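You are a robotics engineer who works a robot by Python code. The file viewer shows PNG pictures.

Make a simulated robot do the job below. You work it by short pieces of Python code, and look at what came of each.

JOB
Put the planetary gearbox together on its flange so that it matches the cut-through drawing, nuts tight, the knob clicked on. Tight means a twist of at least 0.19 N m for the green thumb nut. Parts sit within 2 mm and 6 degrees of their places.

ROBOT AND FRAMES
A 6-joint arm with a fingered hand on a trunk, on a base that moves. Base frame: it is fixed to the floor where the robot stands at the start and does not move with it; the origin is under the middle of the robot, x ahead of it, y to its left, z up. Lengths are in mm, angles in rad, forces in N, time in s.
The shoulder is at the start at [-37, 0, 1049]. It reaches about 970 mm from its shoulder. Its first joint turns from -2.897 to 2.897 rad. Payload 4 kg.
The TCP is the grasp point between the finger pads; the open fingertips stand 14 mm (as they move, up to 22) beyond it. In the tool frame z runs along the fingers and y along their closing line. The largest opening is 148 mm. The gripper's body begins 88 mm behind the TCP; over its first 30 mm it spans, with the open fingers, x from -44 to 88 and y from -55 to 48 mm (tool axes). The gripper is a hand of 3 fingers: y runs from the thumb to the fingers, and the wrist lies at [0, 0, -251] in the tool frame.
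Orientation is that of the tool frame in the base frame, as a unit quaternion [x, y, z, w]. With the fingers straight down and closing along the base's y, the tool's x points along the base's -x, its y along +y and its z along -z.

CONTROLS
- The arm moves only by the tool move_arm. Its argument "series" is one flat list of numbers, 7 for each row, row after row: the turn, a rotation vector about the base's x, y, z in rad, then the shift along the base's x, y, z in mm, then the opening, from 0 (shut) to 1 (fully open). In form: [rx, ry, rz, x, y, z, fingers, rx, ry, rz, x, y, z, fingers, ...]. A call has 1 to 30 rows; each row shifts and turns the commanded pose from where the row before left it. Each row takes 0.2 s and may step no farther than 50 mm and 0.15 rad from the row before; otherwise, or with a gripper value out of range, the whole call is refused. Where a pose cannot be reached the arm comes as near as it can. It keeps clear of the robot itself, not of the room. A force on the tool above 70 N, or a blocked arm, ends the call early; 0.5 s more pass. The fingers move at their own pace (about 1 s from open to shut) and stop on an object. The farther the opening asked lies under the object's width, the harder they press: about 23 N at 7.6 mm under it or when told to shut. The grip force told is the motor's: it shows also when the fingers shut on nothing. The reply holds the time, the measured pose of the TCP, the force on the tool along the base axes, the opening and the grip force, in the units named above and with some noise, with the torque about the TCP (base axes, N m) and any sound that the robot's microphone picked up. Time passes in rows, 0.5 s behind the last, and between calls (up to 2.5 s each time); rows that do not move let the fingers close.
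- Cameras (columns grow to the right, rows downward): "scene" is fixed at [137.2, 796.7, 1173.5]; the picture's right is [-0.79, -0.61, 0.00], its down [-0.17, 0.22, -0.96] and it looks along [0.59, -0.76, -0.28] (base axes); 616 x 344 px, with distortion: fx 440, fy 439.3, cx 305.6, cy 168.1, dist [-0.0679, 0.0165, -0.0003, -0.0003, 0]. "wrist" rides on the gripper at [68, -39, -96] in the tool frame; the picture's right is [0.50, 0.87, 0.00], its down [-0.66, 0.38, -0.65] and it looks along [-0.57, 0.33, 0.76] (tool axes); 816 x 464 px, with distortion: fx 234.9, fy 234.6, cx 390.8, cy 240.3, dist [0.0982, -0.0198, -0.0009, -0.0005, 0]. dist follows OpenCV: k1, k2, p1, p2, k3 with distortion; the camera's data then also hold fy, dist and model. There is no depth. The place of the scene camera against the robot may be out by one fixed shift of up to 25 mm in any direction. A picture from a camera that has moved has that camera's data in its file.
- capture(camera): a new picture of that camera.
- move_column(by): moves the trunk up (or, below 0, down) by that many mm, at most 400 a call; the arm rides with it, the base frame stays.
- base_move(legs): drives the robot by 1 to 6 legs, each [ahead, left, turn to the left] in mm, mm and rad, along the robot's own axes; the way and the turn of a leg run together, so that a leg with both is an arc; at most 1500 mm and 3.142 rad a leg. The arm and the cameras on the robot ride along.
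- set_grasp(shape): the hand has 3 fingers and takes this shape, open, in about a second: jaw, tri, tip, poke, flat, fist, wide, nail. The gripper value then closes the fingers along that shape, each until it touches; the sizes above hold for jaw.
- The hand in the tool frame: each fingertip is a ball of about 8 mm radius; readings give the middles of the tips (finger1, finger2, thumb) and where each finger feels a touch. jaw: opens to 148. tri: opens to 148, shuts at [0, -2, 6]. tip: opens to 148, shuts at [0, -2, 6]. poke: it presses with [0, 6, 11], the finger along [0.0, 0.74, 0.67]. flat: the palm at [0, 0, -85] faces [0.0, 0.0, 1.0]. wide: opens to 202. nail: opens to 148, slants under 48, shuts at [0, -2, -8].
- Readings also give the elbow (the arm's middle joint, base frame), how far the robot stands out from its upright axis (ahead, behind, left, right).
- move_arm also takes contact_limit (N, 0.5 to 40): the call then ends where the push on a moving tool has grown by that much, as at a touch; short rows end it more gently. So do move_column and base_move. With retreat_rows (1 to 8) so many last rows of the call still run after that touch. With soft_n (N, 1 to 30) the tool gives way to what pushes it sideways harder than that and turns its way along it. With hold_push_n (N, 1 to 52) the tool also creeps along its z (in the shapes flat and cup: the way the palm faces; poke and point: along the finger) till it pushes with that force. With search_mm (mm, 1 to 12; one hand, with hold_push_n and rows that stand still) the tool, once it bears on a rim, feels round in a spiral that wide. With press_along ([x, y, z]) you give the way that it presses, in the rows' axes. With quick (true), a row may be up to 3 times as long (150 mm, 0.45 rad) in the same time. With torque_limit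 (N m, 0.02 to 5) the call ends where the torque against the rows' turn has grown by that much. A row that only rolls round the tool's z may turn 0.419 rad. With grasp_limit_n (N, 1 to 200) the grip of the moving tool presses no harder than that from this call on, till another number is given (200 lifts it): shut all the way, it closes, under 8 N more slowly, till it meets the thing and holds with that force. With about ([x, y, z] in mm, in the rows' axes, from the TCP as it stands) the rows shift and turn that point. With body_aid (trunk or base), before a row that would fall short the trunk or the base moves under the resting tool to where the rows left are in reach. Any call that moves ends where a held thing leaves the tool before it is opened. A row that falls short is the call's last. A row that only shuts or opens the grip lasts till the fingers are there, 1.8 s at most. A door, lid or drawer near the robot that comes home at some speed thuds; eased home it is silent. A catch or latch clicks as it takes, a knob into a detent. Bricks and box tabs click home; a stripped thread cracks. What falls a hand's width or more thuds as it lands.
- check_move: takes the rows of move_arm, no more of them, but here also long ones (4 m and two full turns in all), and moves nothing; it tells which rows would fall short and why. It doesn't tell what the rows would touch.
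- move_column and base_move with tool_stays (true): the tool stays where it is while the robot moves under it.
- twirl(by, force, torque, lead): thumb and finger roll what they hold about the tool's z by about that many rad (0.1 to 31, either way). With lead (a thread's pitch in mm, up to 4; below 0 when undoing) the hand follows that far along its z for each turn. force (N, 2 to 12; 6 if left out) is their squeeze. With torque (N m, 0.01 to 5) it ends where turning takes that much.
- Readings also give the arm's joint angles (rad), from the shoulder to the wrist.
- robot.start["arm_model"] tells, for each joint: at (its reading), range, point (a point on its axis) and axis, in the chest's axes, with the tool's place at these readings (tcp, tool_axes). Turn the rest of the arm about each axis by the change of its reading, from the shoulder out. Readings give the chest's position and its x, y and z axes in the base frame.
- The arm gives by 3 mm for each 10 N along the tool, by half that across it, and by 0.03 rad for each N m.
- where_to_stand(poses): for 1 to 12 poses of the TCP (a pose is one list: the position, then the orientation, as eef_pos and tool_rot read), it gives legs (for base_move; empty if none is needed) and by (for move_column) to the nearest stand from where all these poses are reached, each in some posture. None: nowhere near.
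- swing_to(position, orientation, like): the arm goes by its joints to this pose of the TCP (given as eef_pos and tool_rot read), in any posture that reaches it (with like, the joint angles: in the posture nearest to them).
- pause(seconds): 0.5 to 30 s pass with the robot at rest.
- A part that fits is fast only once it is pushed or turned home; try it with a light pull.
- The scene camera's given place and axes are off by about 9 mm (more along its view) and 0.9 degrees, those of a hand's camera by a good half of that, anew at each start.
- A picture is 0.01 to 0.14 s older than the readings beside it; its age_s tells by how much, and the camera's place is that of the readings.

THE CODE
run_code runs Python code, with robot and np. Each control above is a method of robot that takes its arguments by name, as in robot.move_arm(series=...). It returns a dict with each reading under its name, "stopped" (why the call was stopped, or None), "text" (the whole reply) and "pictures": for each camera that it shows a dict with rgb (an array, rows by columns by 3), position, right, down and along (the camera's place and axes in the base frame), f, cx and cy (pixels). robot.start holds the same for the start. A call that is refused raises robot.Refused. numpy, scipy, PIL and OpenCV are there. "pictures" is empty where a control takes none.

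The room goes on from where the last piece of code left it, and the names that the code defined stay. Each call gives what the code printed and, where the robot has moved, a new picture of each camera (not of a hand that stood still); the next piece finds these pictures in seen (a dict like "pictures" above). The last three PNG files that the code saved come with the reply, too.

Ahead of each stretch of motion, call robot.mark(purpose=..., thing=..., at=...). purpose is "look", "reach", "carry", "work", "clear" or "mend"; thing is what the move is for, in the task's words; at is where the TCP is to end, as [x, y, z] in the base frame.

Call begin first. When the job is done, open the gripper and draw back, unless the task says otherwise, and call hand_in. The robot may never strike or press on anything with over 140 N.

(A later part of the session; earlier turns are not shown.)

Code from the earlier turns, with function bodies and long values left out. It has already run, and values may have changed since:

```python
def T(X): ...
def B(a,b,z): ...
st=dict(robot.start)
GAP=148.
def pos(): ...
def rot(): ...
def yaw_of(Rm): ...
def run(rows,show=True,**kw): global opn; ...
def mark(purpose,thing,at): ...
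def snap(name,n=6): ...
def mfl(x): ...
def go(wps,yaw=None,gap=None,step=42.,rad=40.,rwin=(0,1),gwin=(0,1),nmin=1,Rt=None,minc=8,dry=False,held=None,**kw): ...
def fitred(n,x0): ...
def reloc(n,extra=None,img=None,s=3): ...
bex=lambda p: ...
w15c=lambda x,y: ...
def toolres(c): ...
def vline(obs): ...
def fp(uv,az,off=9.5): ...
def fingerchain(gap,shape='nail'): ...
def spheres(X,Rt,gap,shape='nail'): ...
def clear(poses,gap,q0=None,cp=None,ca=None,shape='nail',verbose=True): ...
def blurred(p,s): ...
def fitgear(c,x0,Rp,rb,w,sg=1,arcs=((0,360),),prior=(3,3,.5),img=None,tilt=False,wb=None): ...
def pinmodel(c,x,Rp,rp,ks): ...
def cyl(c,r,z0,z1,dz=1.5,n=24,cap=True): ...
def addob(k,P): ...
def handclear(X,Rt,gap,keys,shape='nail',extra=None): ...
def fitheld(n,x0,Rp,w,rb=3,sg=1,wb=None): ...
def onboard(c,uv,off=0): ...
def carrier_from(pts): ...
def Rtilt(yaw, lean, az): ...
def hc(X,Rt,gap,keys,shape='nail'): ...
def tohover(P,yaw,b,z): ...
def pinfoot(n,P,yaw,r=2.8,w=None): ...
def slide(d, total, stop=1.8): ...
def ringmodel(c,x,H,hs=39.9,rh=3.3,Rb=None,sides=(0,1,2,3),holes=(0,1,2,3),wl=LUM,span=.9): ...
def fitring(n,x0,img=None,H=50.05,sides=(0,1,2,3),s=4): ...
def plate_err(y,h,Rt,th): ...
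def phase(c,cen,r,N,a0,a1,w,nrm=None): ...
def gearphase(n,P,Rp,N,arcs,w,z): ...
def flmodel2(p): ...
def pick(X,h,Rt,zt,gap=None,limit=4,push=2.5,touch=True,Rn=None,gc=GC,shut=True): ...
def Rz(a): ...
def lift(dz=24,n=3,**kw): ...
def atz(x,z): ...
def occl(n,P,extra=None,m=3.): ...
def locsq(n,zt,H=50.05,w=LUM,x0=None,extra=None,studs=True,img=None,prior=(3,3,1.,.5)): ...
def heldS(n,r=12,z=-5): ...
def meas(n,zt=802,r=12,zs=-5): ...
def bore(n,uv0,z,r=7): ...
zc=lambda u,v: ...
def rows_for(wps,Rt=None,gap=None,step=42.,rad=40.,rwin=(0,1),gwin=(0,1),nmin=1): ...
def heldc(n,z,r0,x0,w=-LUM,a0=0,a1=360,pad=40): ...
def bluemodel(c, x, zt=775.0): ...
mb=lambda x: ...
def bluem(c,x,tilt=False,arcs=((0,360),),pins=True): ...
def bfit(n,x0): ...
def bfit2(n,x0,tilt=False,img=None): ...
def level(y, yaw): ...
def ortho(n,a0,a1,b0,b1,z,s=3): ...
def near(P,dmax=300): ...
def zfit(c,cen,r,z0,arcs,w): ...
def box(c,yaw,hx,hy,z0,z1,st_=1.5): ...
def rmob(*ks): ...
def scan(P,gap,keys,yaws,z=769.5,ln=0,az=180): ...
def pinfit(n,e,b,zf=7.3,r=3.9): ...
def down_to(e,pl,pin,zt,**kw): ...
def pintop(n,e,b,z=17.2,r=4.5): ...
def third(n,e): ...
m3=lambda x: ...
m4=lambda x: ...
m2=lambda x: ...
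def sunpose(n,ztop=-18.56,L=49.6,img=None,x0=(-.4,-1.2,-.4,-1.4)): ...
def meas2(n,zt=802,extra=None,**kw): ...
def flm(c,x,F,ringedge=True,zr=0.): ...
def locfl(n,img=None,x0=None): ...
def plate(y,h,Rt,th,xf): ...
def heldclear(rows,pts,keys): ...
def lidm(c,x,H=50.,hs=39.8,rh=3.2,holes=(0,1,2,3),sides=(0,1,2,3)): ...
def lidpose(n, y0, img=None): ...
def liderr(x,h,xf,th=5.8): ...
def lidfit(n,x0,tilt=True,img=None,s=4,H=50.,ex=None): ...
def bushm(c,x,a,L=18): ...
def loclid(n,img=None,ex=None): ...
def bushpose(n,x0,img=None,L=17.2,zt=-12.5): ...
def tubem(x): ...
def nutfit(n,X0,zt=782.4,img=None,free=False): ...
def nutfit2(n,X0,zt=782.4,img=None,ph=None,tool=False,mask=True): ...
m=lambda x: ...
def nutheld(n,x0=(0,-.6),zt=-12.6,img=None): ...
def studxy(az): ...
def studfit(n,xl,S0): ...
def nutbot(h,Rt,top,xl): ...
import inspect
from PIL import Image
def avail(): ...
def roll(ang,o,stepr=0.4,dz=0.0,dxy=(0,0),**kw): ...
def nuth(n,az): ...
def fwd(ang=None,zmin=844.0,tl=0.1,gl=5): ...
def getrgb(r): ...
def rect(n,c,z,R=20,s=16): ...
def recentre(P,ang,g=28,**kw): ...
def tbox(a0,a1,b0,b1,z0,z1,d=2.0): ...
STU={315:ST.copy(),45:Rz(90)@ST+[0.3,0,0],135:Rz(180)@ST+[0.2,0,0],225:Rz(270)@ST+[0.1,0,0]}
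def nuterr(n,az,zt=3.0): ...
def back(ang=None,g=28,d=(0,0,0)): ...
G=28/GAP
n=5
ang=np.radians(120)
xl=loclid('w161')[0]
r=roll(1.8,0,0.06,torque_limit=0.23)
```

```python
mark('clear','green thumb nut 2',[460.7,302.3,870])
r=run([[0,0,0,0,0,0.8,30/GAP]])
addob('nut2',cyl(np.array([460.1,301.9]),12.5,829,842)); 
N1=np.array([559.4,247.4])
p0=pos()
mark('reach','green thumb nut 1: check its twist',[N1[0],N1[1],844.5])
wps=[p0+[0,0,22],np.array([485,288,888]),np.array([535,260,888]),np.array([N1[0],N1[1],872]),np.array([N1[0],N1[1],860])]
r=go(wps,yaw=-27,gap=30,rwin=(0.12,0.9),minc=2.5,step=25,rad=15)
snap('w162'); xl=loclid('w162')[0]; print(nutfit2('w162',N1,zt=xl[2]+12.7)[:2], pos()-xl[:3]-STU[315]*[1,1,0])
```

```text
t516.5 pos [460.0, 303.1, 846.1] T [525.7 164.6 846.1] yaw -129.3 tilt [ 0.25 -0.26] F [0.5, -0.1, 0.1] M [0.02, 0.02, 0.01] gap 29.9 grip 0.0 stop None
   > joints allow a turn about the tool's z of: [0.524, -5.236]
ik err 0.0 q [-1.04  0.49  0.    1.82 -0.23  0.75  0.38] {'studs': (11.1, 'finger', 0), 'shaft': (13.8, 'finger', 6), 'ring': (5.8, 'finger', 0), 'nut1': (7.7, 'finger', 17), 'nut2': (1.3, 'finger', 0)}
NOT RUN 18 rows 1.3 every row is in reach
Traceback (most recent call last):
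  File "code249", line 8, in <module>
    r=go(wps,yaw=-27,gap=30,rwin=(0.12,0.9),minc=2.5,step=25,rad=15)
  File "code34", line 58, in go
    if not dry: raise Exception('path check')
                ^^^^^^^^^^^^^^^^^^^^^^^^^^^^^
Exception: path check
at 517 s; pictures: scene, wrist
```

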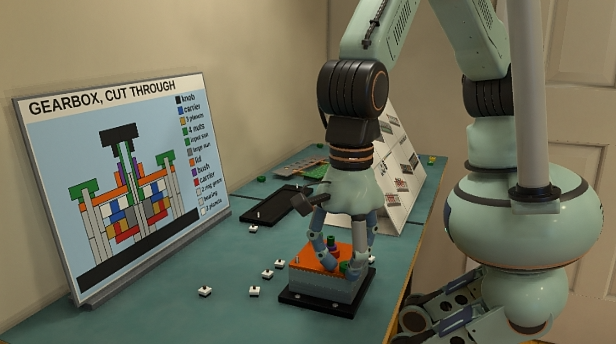

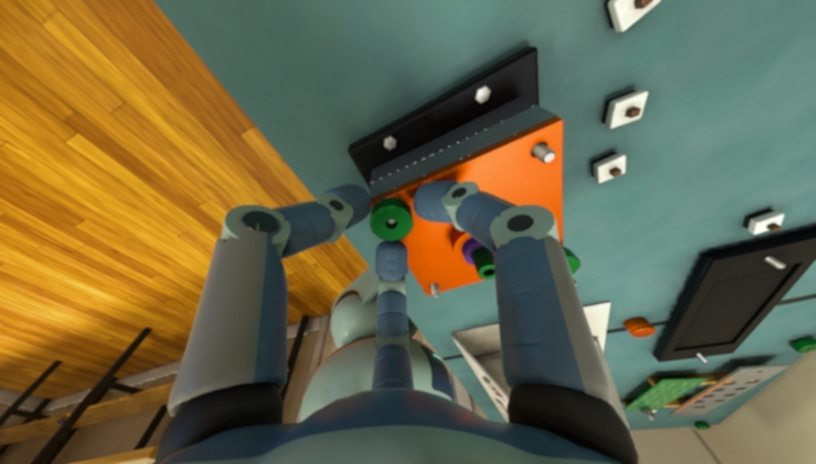

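```python
r=go(wps,yaw=-27,gap=30,rwin=(0.12,0.9),minc=1,step=30,rad=15)
snap('w162'); xl=loclid('w162')[0]; nf=nutfit2('w162',N1,zt=xl[2]+12.7); print(nf[:2], pos()-xl[:3]-STU[315]*[1,1,0])
```

```text
ik err 0.0 q [-1.04  0.49  0.    1.82 -0.23  0.75  0.38] {'studs': (11.1, 'finger', 0), 'shaft': (13.8, 'finger', 6), 'ring': (5.8, 'finger', 0), 'nut1': (7.7, 'finger', 17), 'nut2': (1.3, 'finger', 0)}
t520.5 pos [559.8, 247.3, 858.7] T [606.3  83.4 858.7] yaw -27.2 tilt [-0.19 -0.31] F [-0.1, -0.3, 1.0] M [0.0, -0.02, 0.05] gap 31.4 grip 0.1 stop None
   > joints allow a turn about the tool's z of: [2.618, -3.316]
fit [509.65 274.93 827.16  16.  ] n [11, 29, 35] med px 0.10
nut [605.8  83.7 839.9] bore r 3.40 flat normal at 20.7 amp 0.09
(array([559.23, 247.4 , 839.86]), np.float64(20.657223649829103)) [ 0.43 -0.45 31.54]
at 521 s; pictures: scene, wrist
```

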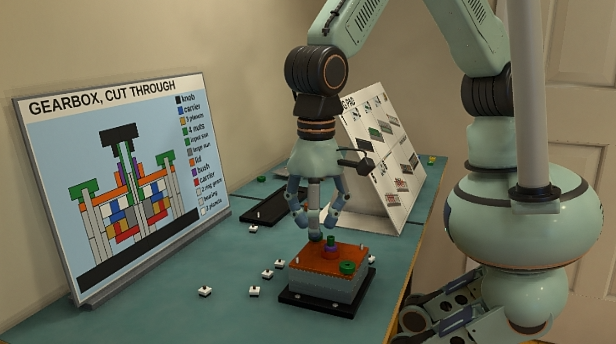

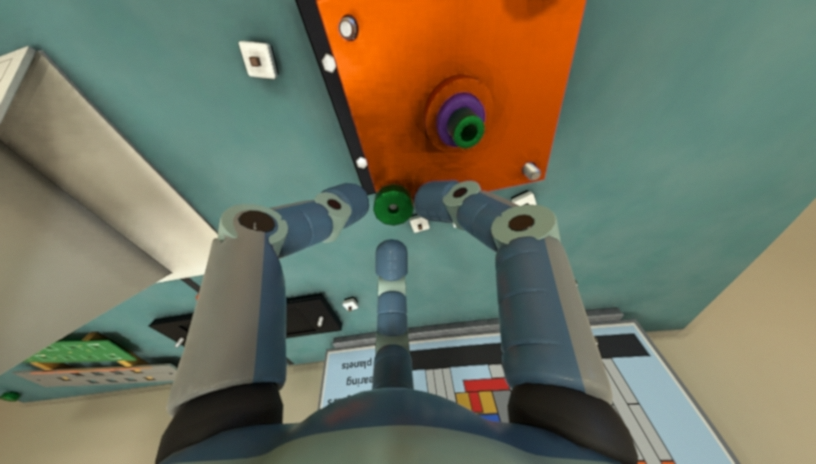

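```python
G=30/GAP
d=np.array([-0.45,0.3,-14.3])
r=run([[0,0,0.055*f,d[0]*f,d[1]*f,d[2]*f,G] for f in (0.5,0.33,0.17)],contact_limit=3)
snap('w163'); xl=loclid('w163')[0]; nf=nutfit2('w163',N1,zt=xl[2]+12.7); e=pos()-xl[:3]-STU[315]*[1,1,0]; print(nf[:2], e)
if not st['stopped'] and np.hypot(e[0],e[1])<1.6 and 15.8<e[2]<18.2:
    mark('work','green thumb nut 1: tighten',[N1[0],N1[1],844])
    r=run([[0,0,0,-e[0]*0.7,-e[1]*0.7,min(0,16.6-e[2]),0],[0,0,0,0,0,0,0]],grasp_limit_n=11)
    print(r['text'].split('joint angles')[0])
```

```text
t521.6 pos [559.7, 246.7, 843.9] T [606.   82.9 843.9] yaw -23.5 tilt [-0.07 -0.34] F [0.7, -0.3, 0.8] M [0.0, 0.01, -0.02] gap 31.4 grip 0.1 stop None
   > joints allow a turn about the tool's z of: [2.618, -3.316]
fit [510.53 275.41 828.24  16.08] n [3, 31, 29] med px 0.10
nut [607.   83.9 840.9] bore r 2.98 flat normal at 20.4 amp 0.07
(array([560.38, 247.92, 840.94]), np.float64(20.36812673663448)) [-0.55 -1.53 15.66]
at 522 s; pictures: scene, wrist
```

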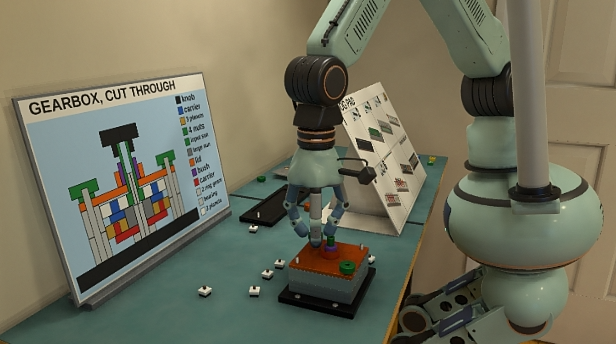

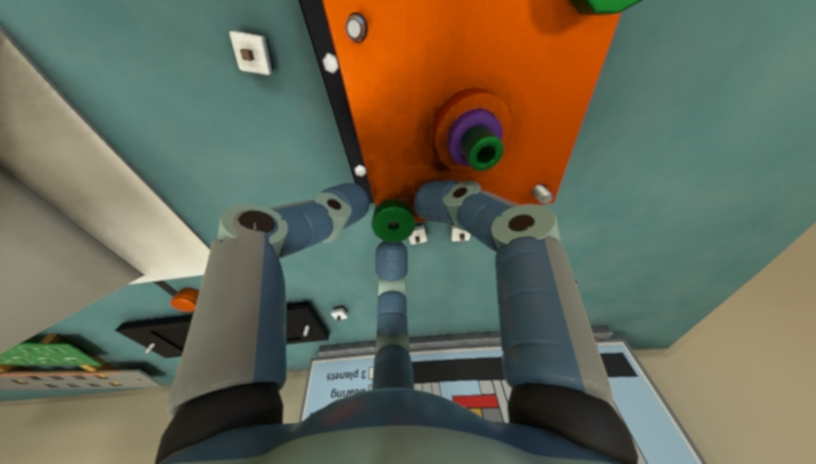

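```python
mark('work','green thumb nut 1: tighten',[N1[0],N1[1],844])
r=run([[0,0,0,0.1,0.6,0.4,0],[0,0,0,0,0,0,0]],grasp_limit_n=11)
print(r['text'].split('joint angles')[0])
if st['finger_gap']>19:
    r=roll(1.8,0,0.06,torque_limit=0.23)
    print(r['text'])
```

```text
t523.0 pos [559.3, 247.9, 844.1] T [606.   84.1 844.1] yaw -23.5 tilt [-0.07 -0.34] F [0.2, -0.1, -0.2] M [0.01, -0.04, 0.07] gap 22.4 grip 11.7 stop None
   > touch: [[10.9, 7.0, 6.3], [-10.7, 5.7, 6.0], [1.4, -12.6, 5.1]]
   > joints allow a turn about the tool's z of: [2.618, -3.316]
time: 523.0
eef_pos: [559.3, 247.9, 844.1]
tool_rot: [0.204, 0.979, -0.003, 0.0]
contact_force: [0.2, -0.1, -0.2]
wrist_torque: [0.01, -0.04, 0.07]
finger_gap: 22.4
grasp_force: 11.7
shape: tip
fingertips: [[15.6, 8.6, 5.4], [-14.6, 9.7, 6.1], [-0.3, -18.3, 5.4]]
touch: [[10.9, 7.0, 6.3], [-10.7, 5.7, 6.0], [1.4, -12.6, 5.1]]

t531.4 pos [556.2, 249.8, 845.8] T [603.5  86.8 845.8] yaw -126.8 tilt [-0.05  0.36] F [-4.6, 5.3, 0.4] M [0.06, -0.02, 0.13] gap 21.9 grip 11.4 stop None
   > touch: [[10.8, 7.0, 6.2], [-12.4, 1.4, 5.4], [-0.4, -8.9, 4.0]]
   > joints allow a turn about the tool's z of: [0.873, -5.061]
time: 531.4
eef_pos: [556.2, 249.8, 845.8]
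tool_rot: [0.894, 0.448, 0.001, -0.003]
contact_force: [-4.6, 5.3, 0.4]
wrist_torque: [0.06, -0.02, 0.13]
finger_gap: 21.9
grasp_force: 11.4
shape: tip
fingertips: [[15.4, 7.8, 5.7], [-18.6, 0.7, 5.1], [0.0, -15.4, 4.8]]
touch: [[10.8, 7.0, 6.2], [-12.4, 1.4, 5.4], [-0.4, -8.9, 4.0]]
joint angles: [-1.033, 0.513, 0.0, 1.827, -0.232, 0.714, 2.126]
elbow: [526.8, -5.4, 1331.1]
joints allow a turn about the tool's z of: [0.873, -5.061]
trunk travel left (down, up): [-200.0, 117.0]
robot x, y, heading: [456.6, -222.0, 0.282]
stands out: [288.0, 309.0, 525.0, 260.0]
chest position: [393.2, -238.5, 1053.4]
chest axes: [[0.9451, 0.2738, -0.1786], [-0.2783, 0.9605, -0.0006], [0.1714, 0.0502, 0.9839]]
at 531 s; pictures: scene, wrist
```

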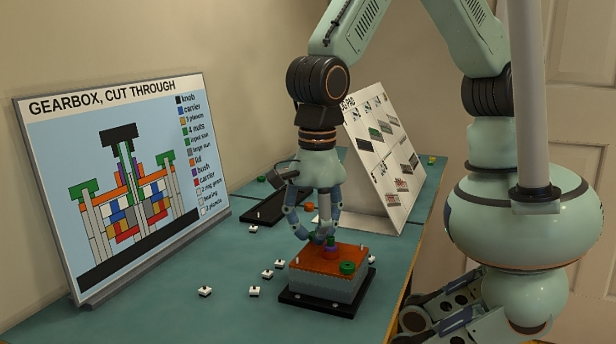

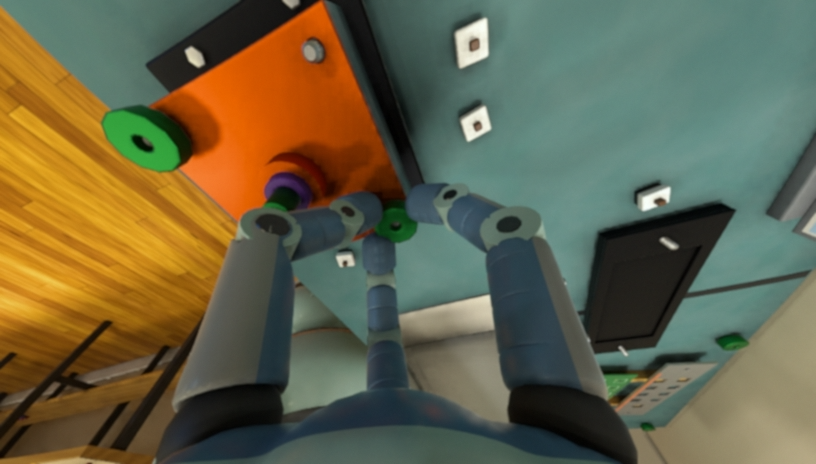

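```python
G=29/GAP
ang=np.radians(120)
r=run([[0,0,0,0,0,0.8,G]]+[[0,0,ang/6,0,0,0,G]]*6,torque_limit=0.2)
snap('w164'); xl=loclid('w164')[0]; nf=nutfit2('w164',N1,zt=xl[2]+12.7); e=pos()-xl[:3]-STU[315]*[1,1,0]; print(nf[:2], e, yaw_of(rot()))
```

```text
t534.9 pos [560.1, 246.3, 846.6] T [606.3  82.4 846.6] yaw -6.5 tilt [-0.24 -0.1 ] F [-1.4, -2.3, 0.4] M [-0.02, 0.03, 0.04] gap 28.4 grip 0.0 stop None
   > touch: [-, -, [0.5, -10.2, 4.8]]
   > joints allow a turn about the tool's z of: [2.967, -2.967]
fit [509.71 275.67 828.34  15.53] n [25, 2, 32] med px 0.21
nut [606.5  84.6 841. ] bore r 3.05 flat normal at 17.9 amp 0.14
(array([559.68, 248.54, 841.04]), np.float64(17.876041867836676)) [ 0.66 -2.2  18.26] -6.537705912598296
at 535 s; pictures: scene, wrist
```

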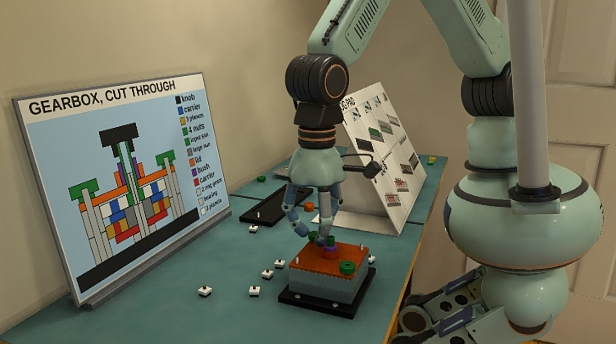

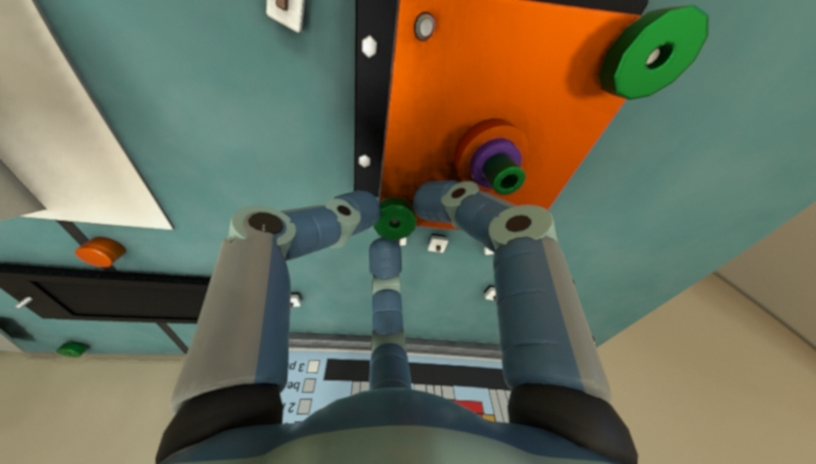

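```python
print(st['text'])
Image.fromarray(np.hstack([rect(n,(559.5,247.8),840.8) for n in ('w162','w163','w164')])).save('a.png')
```

```text
time: 534.9
eef_pos: [560.1, 246.3, 846.6]
tool_rot: [0.057, 0.998, -0.001, -0.002]
contact_force: [-1.4, -2.3, 0.4]
wrist_torque: [-0.02, 0.03, 0.04]
finger_gap: 28.4
grasp_force: 0.0
shape: tip
fingertips: [[18.3, 10.8, 6.7], [-19.9, 7.5, 5.6], [-0.4, -15.9, 3.8]]
touch: [-, -, [0.5, -10.2, 4.8]]
joint angles: [-1.03, 0.511, 0.0, 1.826, -0.229, 0.728, 0.021]
elbow: [528.9, -9.2, 1333.5]
joints allow a turn about the tool's z of: [2.967, -2.967]
trunk travel left (down, up): [-200.0, 117.0]
robot x, y, heading: [456.6, -222.1, 0.28]
stands out: [291.0, 309.0, 479.0, 260.0]
chest position: [393.6, -239.1, 1053.4]
chest axes: [[0.9451, 0.2737, -0.1787], [-0.2781, 0.9605, 0.0001], [0.1717, 0.0496, 0.9839]]
at 535 s; pictures: a.png
```

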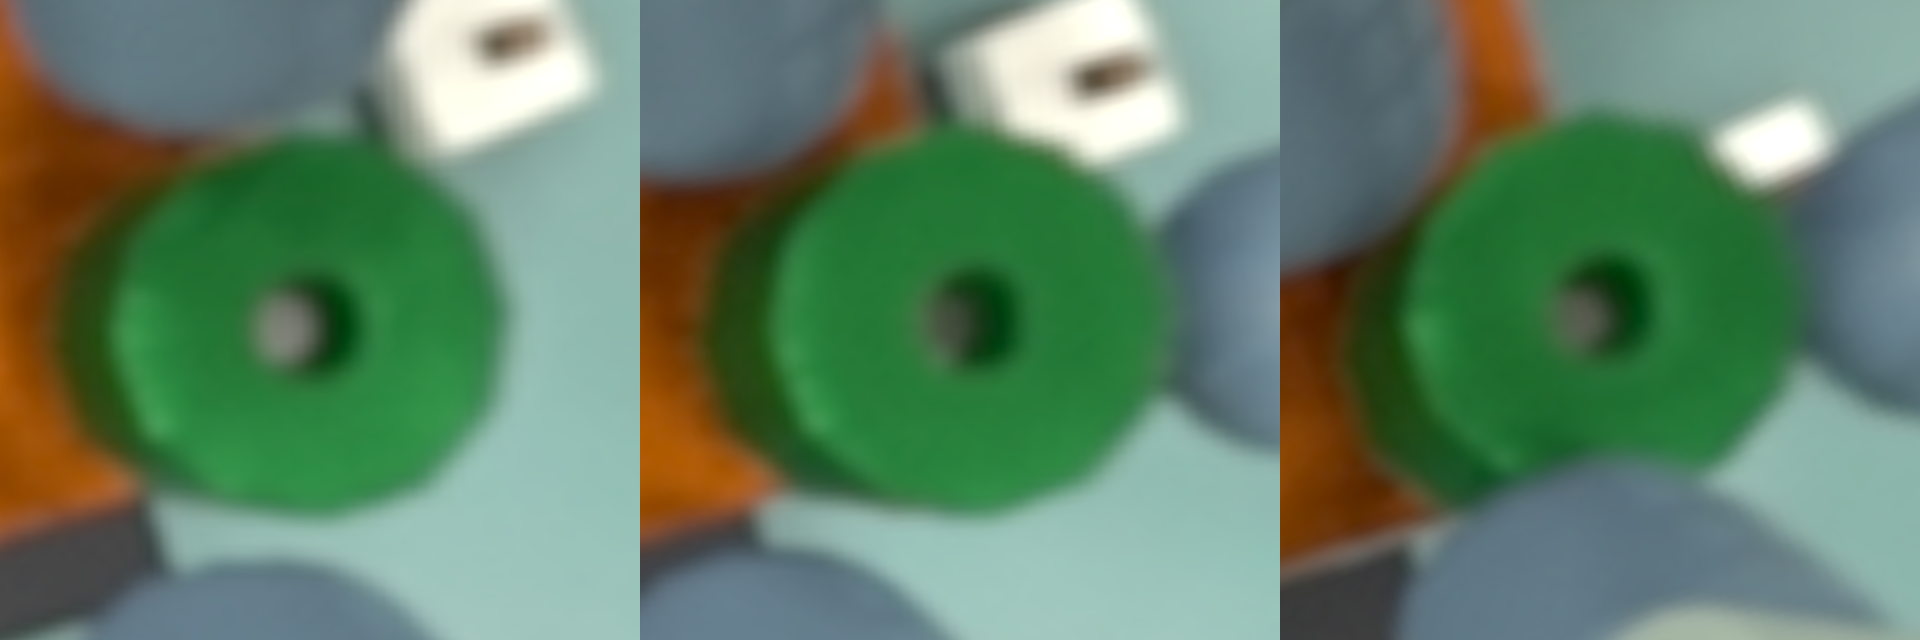

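```python
G=37/GAP
r=run([[0,0,-0.13,0,0,0,29/GAP],[0,0,-0.11,-0.2,0.3,0,G],[0,0,-0.1,-0.2,0.3,-0.8,G],[0,0,0,0,0,0,G]])
print(r['text'].split('joint angles')[0])
snap('w165'); xl=loclid('w165')[0]; nf=nutfit2('w165',N1,zt=xl[2]+12.7); e=pos()-xl[:3]-STU[315]*[1,1,0]; print(nf[:2], e, yaw_of(rot()))
```

```text
t535.9 pos [559.7, 248.2, 845.7] T [606.4  84.3 845.7] yaw -26.5 tilt [-0.28 -0.17] F [0.8, -0.7, 0.8] M [-0.01, 0.01, 0.01] gap 36.4 grip 0.1 stop None
   > joints allow a turn about the tool's z of: [2.618, -3.316]
time: 535.9
eef_pos: [559.7, 248.2, 845.7]
tool_rot: [0.229, 0.973, -0.002, -0.002]
contact_force: [0.8, -0.7, 0.8]
wrist_torque: [-0.01, 0.01, 0.01]
finger_gap: 36.4
grasp_force: 0.1
shape: tip
fingertips: [[22.8, 13.1, 5.9], [-22.7, 12.7, 6.5], [0.1, -26.5, 6.4]]

fit [510.13 275.47 827.93  16.07] n [6, 30, 31] med px 0.08
nut [606.5  84.  840.6] bore r 3.04 flat normal at 17.0 amp 0.07
(array([559.89, 247.93, 840.63]), np.float64(16.955680570233042)) [-0.15 -0.09 17.77] -26.48760404867657
at 536 s; pictures: scene, wrist
```

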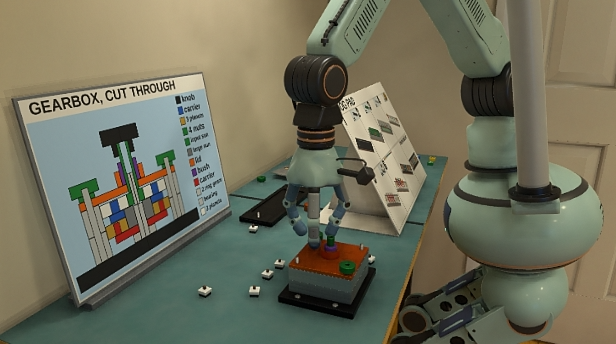

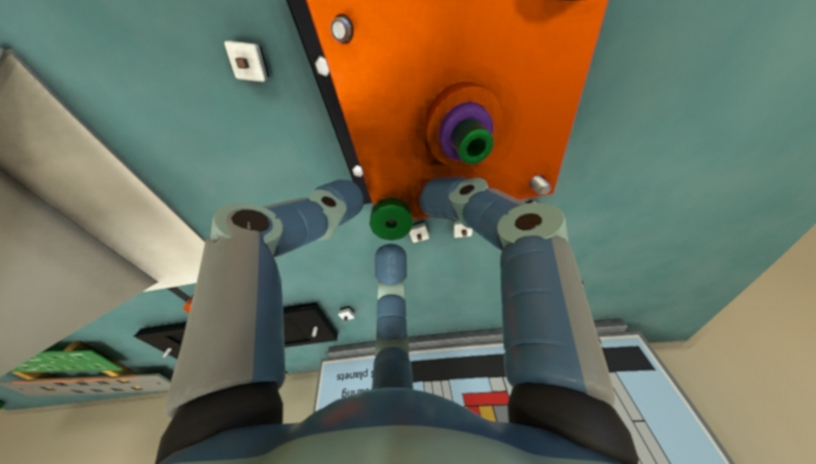

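```python
r=run([[0,0,0,0,-0.2,-0.8,0],[0,0,0,0,0,0,0]],grasp_limit_n=11)
for i in range(5):
    r=roll(0.08,0,0.04)
    print('   tips',st['fingertips'])
    if st['wrist_torque'][2]>=0.235: break
```

```text
t537.3 pos [559.0, 248.3, 844.5] T [605.8  84.6 844.5] yaw -26.3 tilt [-0.16 -0.2 ] F [-1.5, 0.0, 0.3] M [0.01, 0.03, 0.0] gap 20.5 grip 7.8 stop None
   > touch: [[10.0, 6.4, 6.3], [-11.6, 6.6, 5.1], [-1.4, -12.0, 6.1]]
   > joints allow a turn about the tool's z of: [2.618, -3.316]
t538.2 pos [559.0, 248.3, 844.3] T [605.8  84.6 844.3] yaw -30.9 tilt [-0.28 -0.16] F [0.1, 0.5, -0.2] M [0.0, 0.05, -0.03] gap 20.7 grip 7.2 stop None
   > touch: [[10.7, 5.5, 6.5], [-11.3, 8.1, 5.1], [-0.9, -11.5, 5.4]]
   > joints allow a turn about the tool's z of: [2.443, -3.316]
   tips [[14.8, 8.2, 5.7], [-15.6, 9.7, 5.3], [-0.2, -18.1, 6.1]]
t539.1 pos [559.3, 248.4, 844.2] T [606.1  84.6 844.2] yaw -35.3 tilt [-0.43 -0.22] F [0.0, 0.1, 0.1] M [-0.03, -0.02, 0.07] gap 20.7 grip 9.5 stop None
   > touch: [[11.0, 4.1, 5.8], [-11.9, 7.2, 4.5], [-0.2, -12.0, 6.1]]
   > joints allow a turn about the tool's z of: [2.443, -3.491]
   tips [[14.8, 8.2, 5.7], [-16.3, 9.0, 5.2], [-0.2, -18.1, 6.1]]
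t539.8 pos [559.1, 248.4, 844.0] T [605.9  84.7 844. ] yaw -39.9 tilt [-0.4 -0.1] F [-0.1, 0.4, -0.7] M [0.01, 0.02, 0.09] gap 20.8 grip 11.1 stop None
   > touch: [[11.4, 5.2, 6.9], [-11.8, 7.0, 5.3], [0.1, -11.6, 5.9]]
   > joints allow a turn about the tool's z of: [2.269, -3.491]
   tips [[15.7, 7.0, 6.7], [-14.9, 9.9, 4.9], [0.1, -17.2, 5.7]]
t540.5 pos [559.4, 247.9, 844.0] T [606.1  84.1 844. ] yaw -44.2 tilt [-0.55 -0.15] F [-1.0, 1.7, 0.1] M [-0.02, 0.01, 0.12] gap 20.5 grip 11.1 stop None
   > touch: [[11.2, 4.4, 6.6], [-10.4, 7.2, 5.2], [0.3, -12.6, 6.4]]
   > joints allow a turn about the tool's z of: [2.269, -3.665]
   tips [[15.9, 6.5, 6.1], [-14.9, 9.9, 4.9], [0.1, -17.2, 5.7]]
t541.2 pos [559.3, 248.0, 844.0] T [606.   84.2 844. ] yaw -48.9 tilt [-0.16  0.2 ] F [-1.3, -0.4, -0.9] M [0.01, 0.05, 0.2] gap 20.3 grip 11.5 stop None
   > touch: [[10.8, 4.9, 5.5], [-11.4, 6.5, 5.0], [1.0, -11.8, 5.8]]
   > joints allow a turn about the tool's z of: [2.269, -3.665]
   tips [[15.9, 6.5, 6.1], [-14.9, 9.9, 4.9], [0.1, -17.2, 5.7]]
at 541 s; pictures: scene, wrist
```

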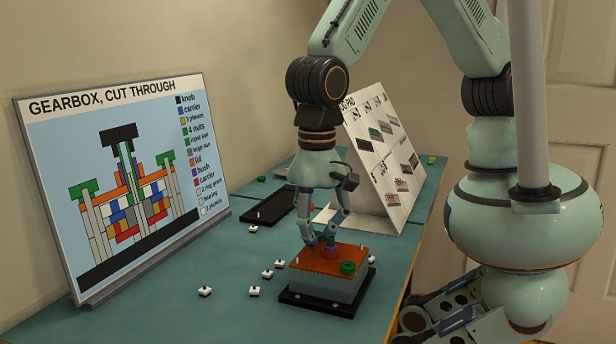

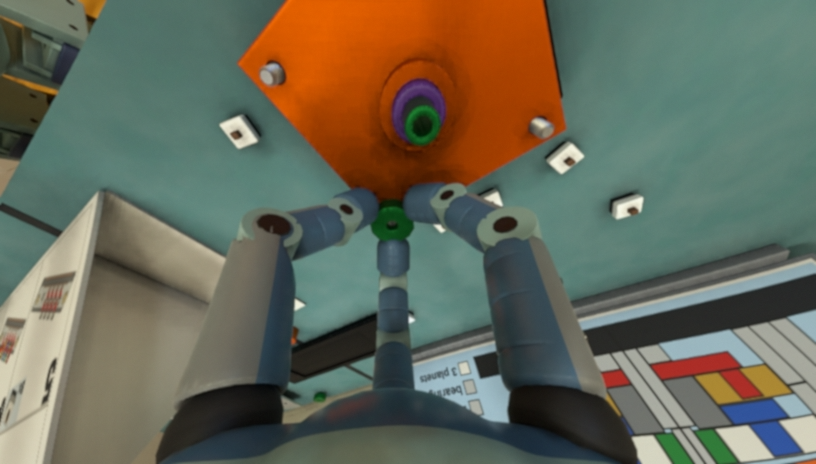

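```python
for i in range(3):
    r=roll(0.07,0,0.035)
    print('   tips',st['fingertips'])
    if st['wrist_torque'][2]>=0.24: break
ts=[]
for i in range(4):
    r=robot.pause(seconds=0.5); ts.append(r['wrist_torque'][2])
print(ts, r['text'])
```

```text
t541.9 pos [559.4, 248.0, 844.1] T [606.1  84.2 844.1] yaw -52.9 tilt [-0.26  0.26] F [-2.2, -1.4, 0.6] M [0.01, 0.02, 0.24] gap 20.3 grip 11.0 stop None
   > touch: [[11.1, 5.5, 5.5], [-10.4, 5.9, 5.7], [1.7, -12.4, 6.1]]
   > joints allow a turn about the tool's z of: [2.094, -3.84]
   tips [[15.9, 6.5, 6.1], [-14.9, 9.9, 4.9], [0.1, -17.2, 5.7]]
[0.26, 0.28, 0.24, 0.22] time: 543.9
eef_pos: [557.0, 247.1, 843.7]
tool_rot: [0.446, 0.895, 0.001, -0.003]
contact_force: [-4.3, -1.1, 0.1]
mean force: [-2.91, -1.2, 0.0]
wrist_torque: [0.02, 0.02, 0.22]
finger_gap: 19.6
grasp_force: 11.2
shape: tip
fingertips: [[15.0, 8.9, 5.6], [-18.6, 1.5, 4.3], [0.5, -17.4, 5.7]]
touch: [[9.5, 6.9, 5.8], [-12.3, 0.5, 3.2], [0.4, -12.3, 5.4]]
joint angles: [-1.03, 0.517, 0.0, 1.827, -0.229, 0.716, 0.829]
elbow: [530.3, -4.2, 1331.2]
trunk travel left (down, up): [-200.0, 117.0]
robot x, y, heading: [456.6, -222.1, 0.282]
stands out: [281.0, 309.0, 497.0, 260.0]
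chest position: [393.2, -239.1, 1053.3]
chest axes: [[0.9451, 0.2739, -0.1784], [-0.2783, 0.9605, 0.0], [0.1713, 0.0496, 0.984]]
at 544 s; pictures: scene, wrist
```

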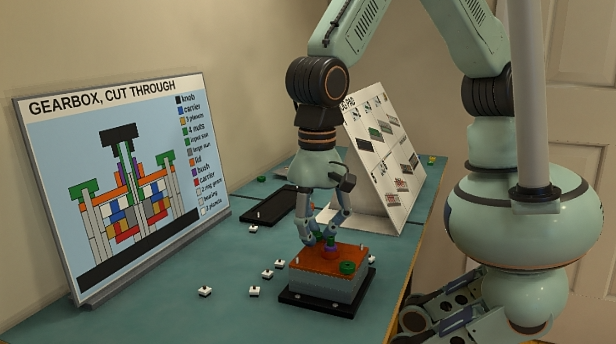

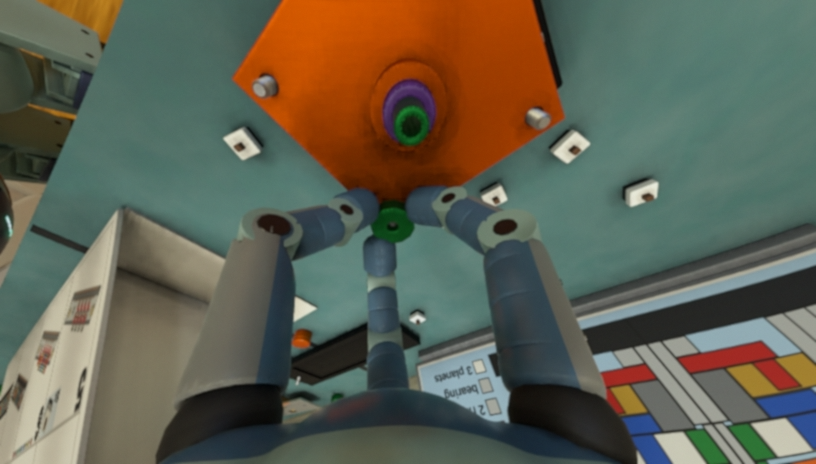

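```python
mark('clear','green thumb nut 1',[559.3,248,862])
G=36/GAP
r=run([[0,0,0,0,0,0.8,G],[0,0,0,0,0,8,G],[0,0,0,0,0,12,G]])
NC=B(918.8,-310.7,782.4); ND=B(900.5,-726,782.4)
print(near(NC,420)); print(near(ND,420))
```

```text
t545.9 pos [560.7, 247.8, 865.8] T [607.3  83.7 865.8] yaw -53.0 tilt [-0.26  0.26] F [-0.1, -0.6, -0.4] M [0.02, -0.02, -0.02] gap 35.3 grip 0.0 stop None
   > joints allow a turn about the tool's z of: [2.094, -3.84]
[('w25', 205, 903), ('w26', 187, 869), ('w82', 183, 900), ('w83', 165, 869), ('w91', 283, 932)]
[('w38', 218, 928), ('w40', 213, 924), ('w48', 125, 896), ('w49', 99, 868)]
at 546 s; pictures: scene, wrist
```

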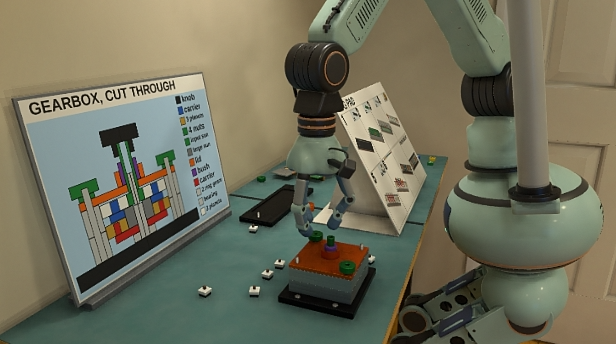

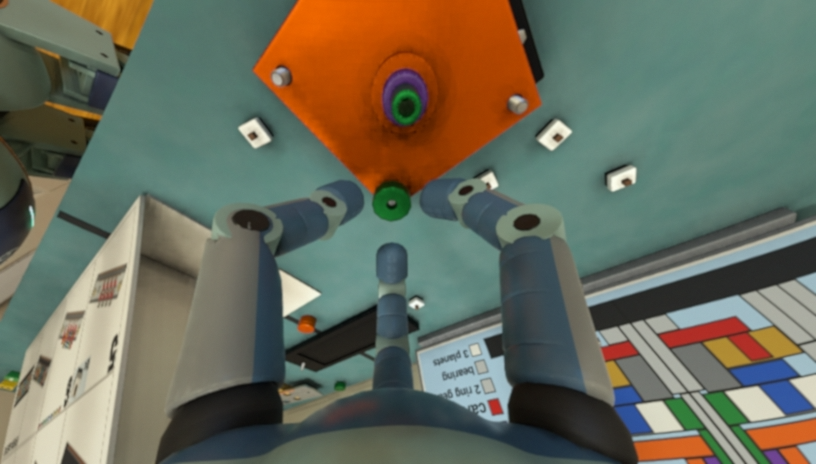

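```python
o1=[np.array(ortho(n,790,990,-410,-210,770,s=3)) for n in ('w25','w26','w82')]
o2=[np.array(ortho(n,790,990,-810,-610,770,s=3)) for n in ('w38','w48','w49')]
Image.fromarray(np.vstack([np.hstack(o1),np.hstack(o2)]).astype(np.uint8)).save('a.png')
for n in ('w25','w26','w82','w83'):
    try: print(n,nutfit2(n,NC[:2])[:2])
    except Exception as ex: print(ex)
for n in ('w38','w40','w48','w49'):
    try: print(n,nutfit2(n,ND[:2])[:2])
    except Exception as ex: print(ex)
```

```text
nut [ 918.5 -309.3  782.4] bore r 2.96 flat normal at 2.7 amp 0.09
w25 (array([968.16, -44.2 , 782.4 ]), np.float64(2.650686969478391))
nut [ 917.8 -307.7  782.4] bore r 2.81 flat normal at 3.4 amp 0.12
w26 (array([967.11, -42.8 , 782.4 ]), np.float64(3.3589432751323898))
nut [ 918.6 -309.9  782.4] bore r 2.67 flat normal at 2.2 amp 0.09
w82 (array([968.45, -44.7 , 782.4 ]), np.float64(2.2260008505967335))
nut [ 917.  -308.7  782.4] bore r 2.70 flat normal at 5.8 amp 0.09
w83 (array([966.53, -43.98, 782.4 ]), np.float64(5.836631058269921))
nut [ 898.7 -726.2  782.4] bore r 2.59 flat normal at 27.6 amp 0.06
w38 (array([1064.09, -450.38,  782.4 ]), np.float64(27.58047850724462))
nut [ 895.5 -727.1  782.4] bore r 4.27 flat normal at 6.8 amp 0.08
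w40 (array([1061.28, -452.12,  782.4 ]), np.float64(6.82345723786953))
nut [ 900.7 -726.7  782.4] bore r 3.19 flat normal at 28.9 amp 0.14
w48 (array([1066.11, -450.23,  782.4 ]), np.float64(28.871251895798586))
nut [ 900.6 -726.2  782.4] bore r 3.18 flat normal at 28.3 amp 0.15
w49 (array([1065.86, -449.88,  782.4 ]), np.float64(28.278011294894817))
at 546 s; pictures: a.png
```

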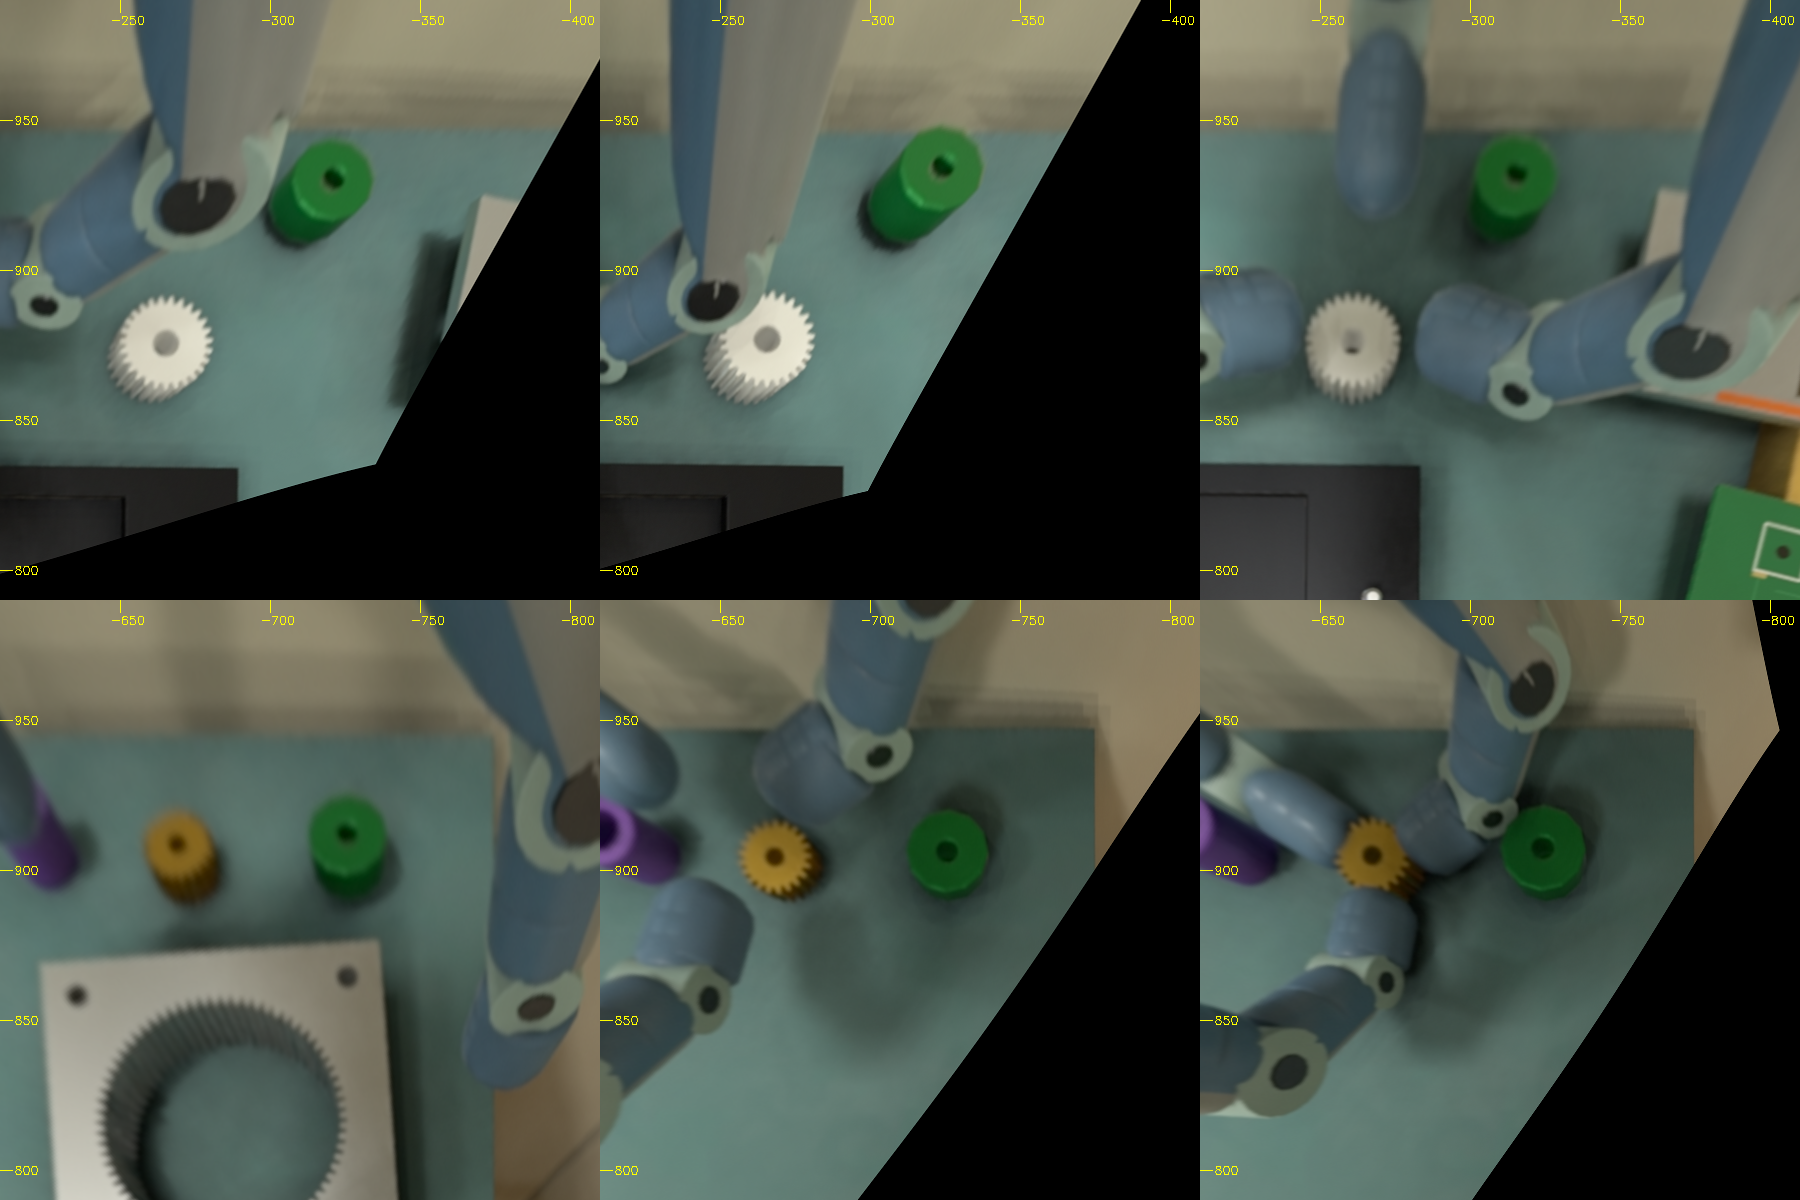

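```python
rmob('nutC'); rmob('nutD')
NC=B(918.5,-309.8,782.4); ND=B(900.6,-726.4,782.4)
addob('plate',tbox(858,915,-480,-345,770,790,3))
for nm,N in (('C',NC),('D',ND)):
  for ln in ((0,4,6,8,10,12) if nm=='C' else (0,2,4)):
    row=[]
    for yw in range(-134,110,15):
        Rt=Rtilt(yw,ln,180)
        X=np.array([N[0],N[1],778.0])-Rt@np.array([0,0.3,7.0])
        c=handclear(X,Rt,30,['wall','plate'],shape='tip')
        row.append(f"{yw}:{c.get('wall',99):.0f}")
    print(nm,ln,' '.join(row))
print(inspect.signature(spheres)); 
sp=spheres(30) if len(inspect.signature(spheres).parameters)==1 else None
```

```text
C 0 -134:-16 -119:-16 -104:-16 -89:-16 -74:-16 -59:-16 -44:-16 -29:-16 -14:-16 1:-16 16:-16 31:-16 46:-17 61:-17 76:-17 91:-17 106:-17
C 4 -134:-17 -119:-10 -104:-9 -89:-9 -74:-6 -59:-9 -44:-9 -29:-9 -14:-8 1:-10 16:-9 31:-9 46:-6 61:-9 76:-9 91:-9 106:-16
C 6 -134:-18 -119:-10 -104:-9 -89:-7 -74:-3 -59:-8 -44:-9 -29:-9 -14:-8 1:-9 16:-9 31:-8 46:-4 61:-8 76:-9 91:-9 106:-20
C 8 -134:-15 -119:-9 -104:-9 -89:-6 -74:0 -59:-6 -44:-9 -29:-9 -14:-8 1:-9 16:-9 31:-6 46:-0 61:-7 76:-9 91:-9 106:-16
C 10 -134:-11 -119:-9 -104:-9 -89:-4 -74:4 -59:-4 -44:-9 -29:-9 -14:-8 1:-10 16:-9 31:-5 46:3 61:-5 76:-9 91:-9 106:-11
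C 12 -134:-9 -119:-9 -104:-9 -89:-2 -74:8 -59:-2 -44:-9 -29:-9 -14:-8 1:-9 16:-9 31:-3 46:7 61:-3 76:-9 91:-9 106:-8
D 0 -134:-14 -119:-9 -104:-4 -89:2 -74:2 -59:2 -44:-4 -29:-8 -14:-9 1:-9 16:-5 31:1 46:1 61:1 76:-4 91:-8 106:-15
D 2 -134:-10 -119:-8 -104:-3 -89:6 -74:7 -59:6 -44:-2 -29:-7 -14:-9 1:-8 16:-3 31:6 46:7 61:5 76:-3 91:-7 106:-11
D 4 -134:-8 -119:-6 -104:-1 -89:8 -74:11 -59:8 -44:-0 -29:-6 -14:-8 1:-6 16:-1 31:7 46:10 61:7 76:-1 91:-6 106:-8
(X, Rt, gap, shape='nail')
at 546 s; pictures: none, as the robot has not moved
```

```python
RCn=Rtilt(-74,10,180)
XC_=np.array([NC[0],NC[1],782.4])-Rz(16)@np.array([1.0,0,0])-RCn@np.array([0,0.3,6.0])
print(XC_, T(XC_))
print(handclear(XC_,RCn,30,['wall','plate','tray'],shape='tip'))
H=XC_+Rz(16)@np.array([-6,0,0])+[0,0,32]
p0=pos()
wps=[p0+[8,0,14],B(700,30,895),B(810,-130,885),B(880,-280,850),H]
r=go(wps,Rt=RCn,gap=30,rwin=(0.1,0.8),minc=2,dry=True)
```

```text
[966.06 -45.27 788.26] [ 916.2 -309.8  788.3]
{'wall': 4.7, 'plate': 8.7, 'tray': 43.7}
ik err 0.0 q [-0.05  0.53  0.    1.73 -0.04  0.53  0.08] {'wall': (10.6, 'palm', 14), 'studs': (28.7, 'finger', 0), 'shaft': (41.0, 'finger', 0), 'ring': (33.9, 'finger', 0), 'nut1': (21.7, 'finger', 0), 'plate': (23.6, 'finger', 14)}
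NOT RUN 15 rows 10.6 every row is in reach
at 546 s; pictures: scene, wrist
```

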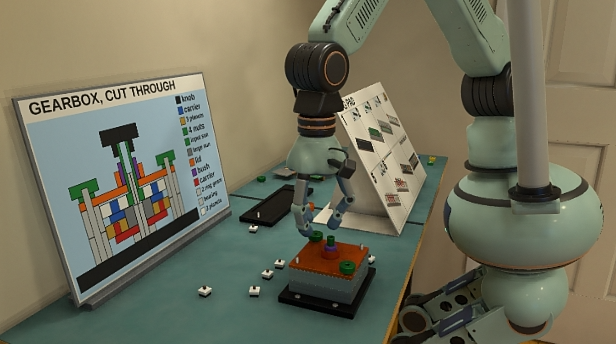

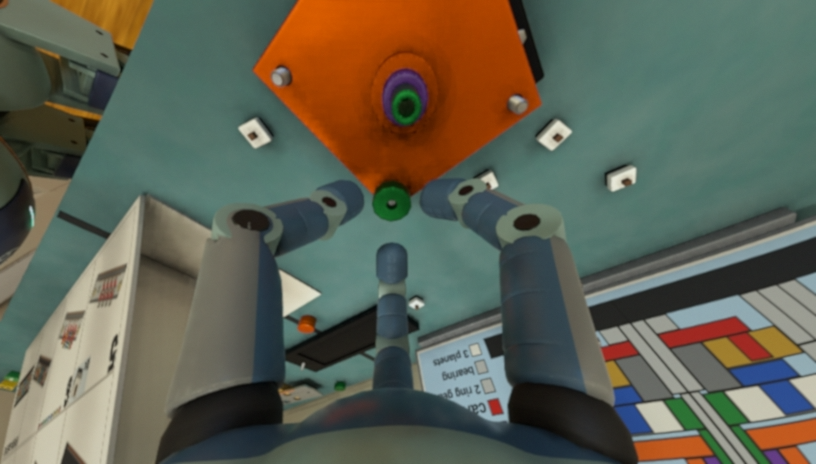

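```python
mark('reach','green thumb nut 3',XC_)
r=go(wps,Rt=RCn,gap=30,rwin=(0.1,0.8),minc=2,step=36)
snap('w166'); nf=nutfit2('w166',NC[:2]); print(nf[:2])
```

```text
ik err 0.0 q [-0.05  0.53  0.    1.73 -0.04  0.53  0.08] {'wall': (10.6, 'palm', 16), 'studs': (27.9, 'finger', 0), 'shaft': (39.4, 'finger', 0), 'ring': (32.6, 'finger', 0), 'nut1': (20.6, 'finger', 0), 'plate': (23.6, 'finger', 16)}
t549.8 pos [958.7, -47.2, 820.8] T [ 908.6 -309.6  820.8] yaw -74.2 tilt [9.42 2.61] F [-0.7, 0.3, 1.0] M [0.01, 0.0, -0.02] gap 30.9 grip 0.0 stop None
   > joints allow a turn about the tool's z of: [2.793, -3.142]
nut [ 918.3 -308.7  782.4] bore r 2.89 flat normal at 3.6 amp 0.08
(array([967.76, -43.59, 782.4 ]), np.float64(3.6293225797130244))
at 550 s; pictures: scene, wrist
```

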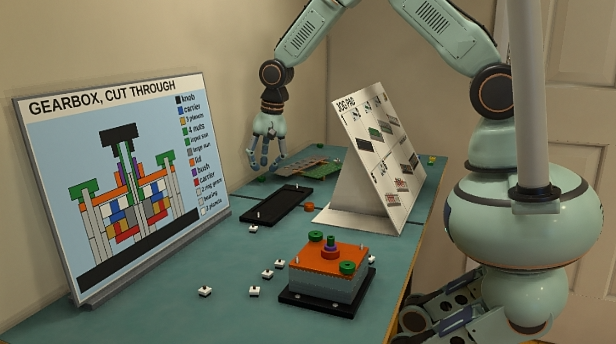

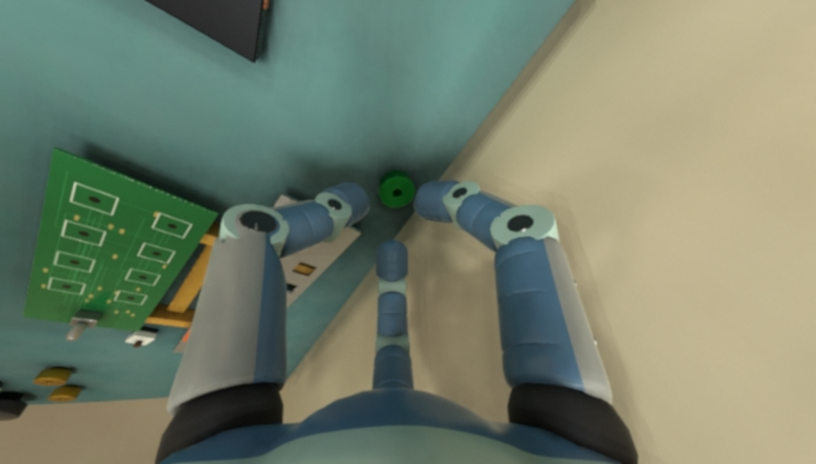

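```python
G=30/GAP
t1=B(916.0,-308.9,804.0); d=t1-pos()
rows=[[0,0,0,*(d*f),G] for f in (0.6,0.4)]
r=run(rows,contact_limit=2.5)
snap('w167'); nf=nutfit2('w167',NC[:2]); print(nf[:2], T(pos()+rot()@np.array([0,0.3,6.0])))
```

```text
t550.9 pos [965.9, -45.4, 803.4] T [ 916.  -309.9  803.4] yaw -74.2 tilt [9.51 2.54] F [-0.4, -0.4, 0.2] M [0.04, 0.01, 0.02] gap 30.9 grip 0.1 stop None
   > joints allow a turn about the tool's z of: [2.793, -3.142]
nut [ 918.9 -310.   782.4] bore r 2.91 flat normal at 3.2 amp 0.11
(array([968.79, -44.7 , 782.4 ]), np.float64(3.169987776116601)) [ 917.3 -309.9  797.5]
at 551 s; pictures: scene, wrist
```

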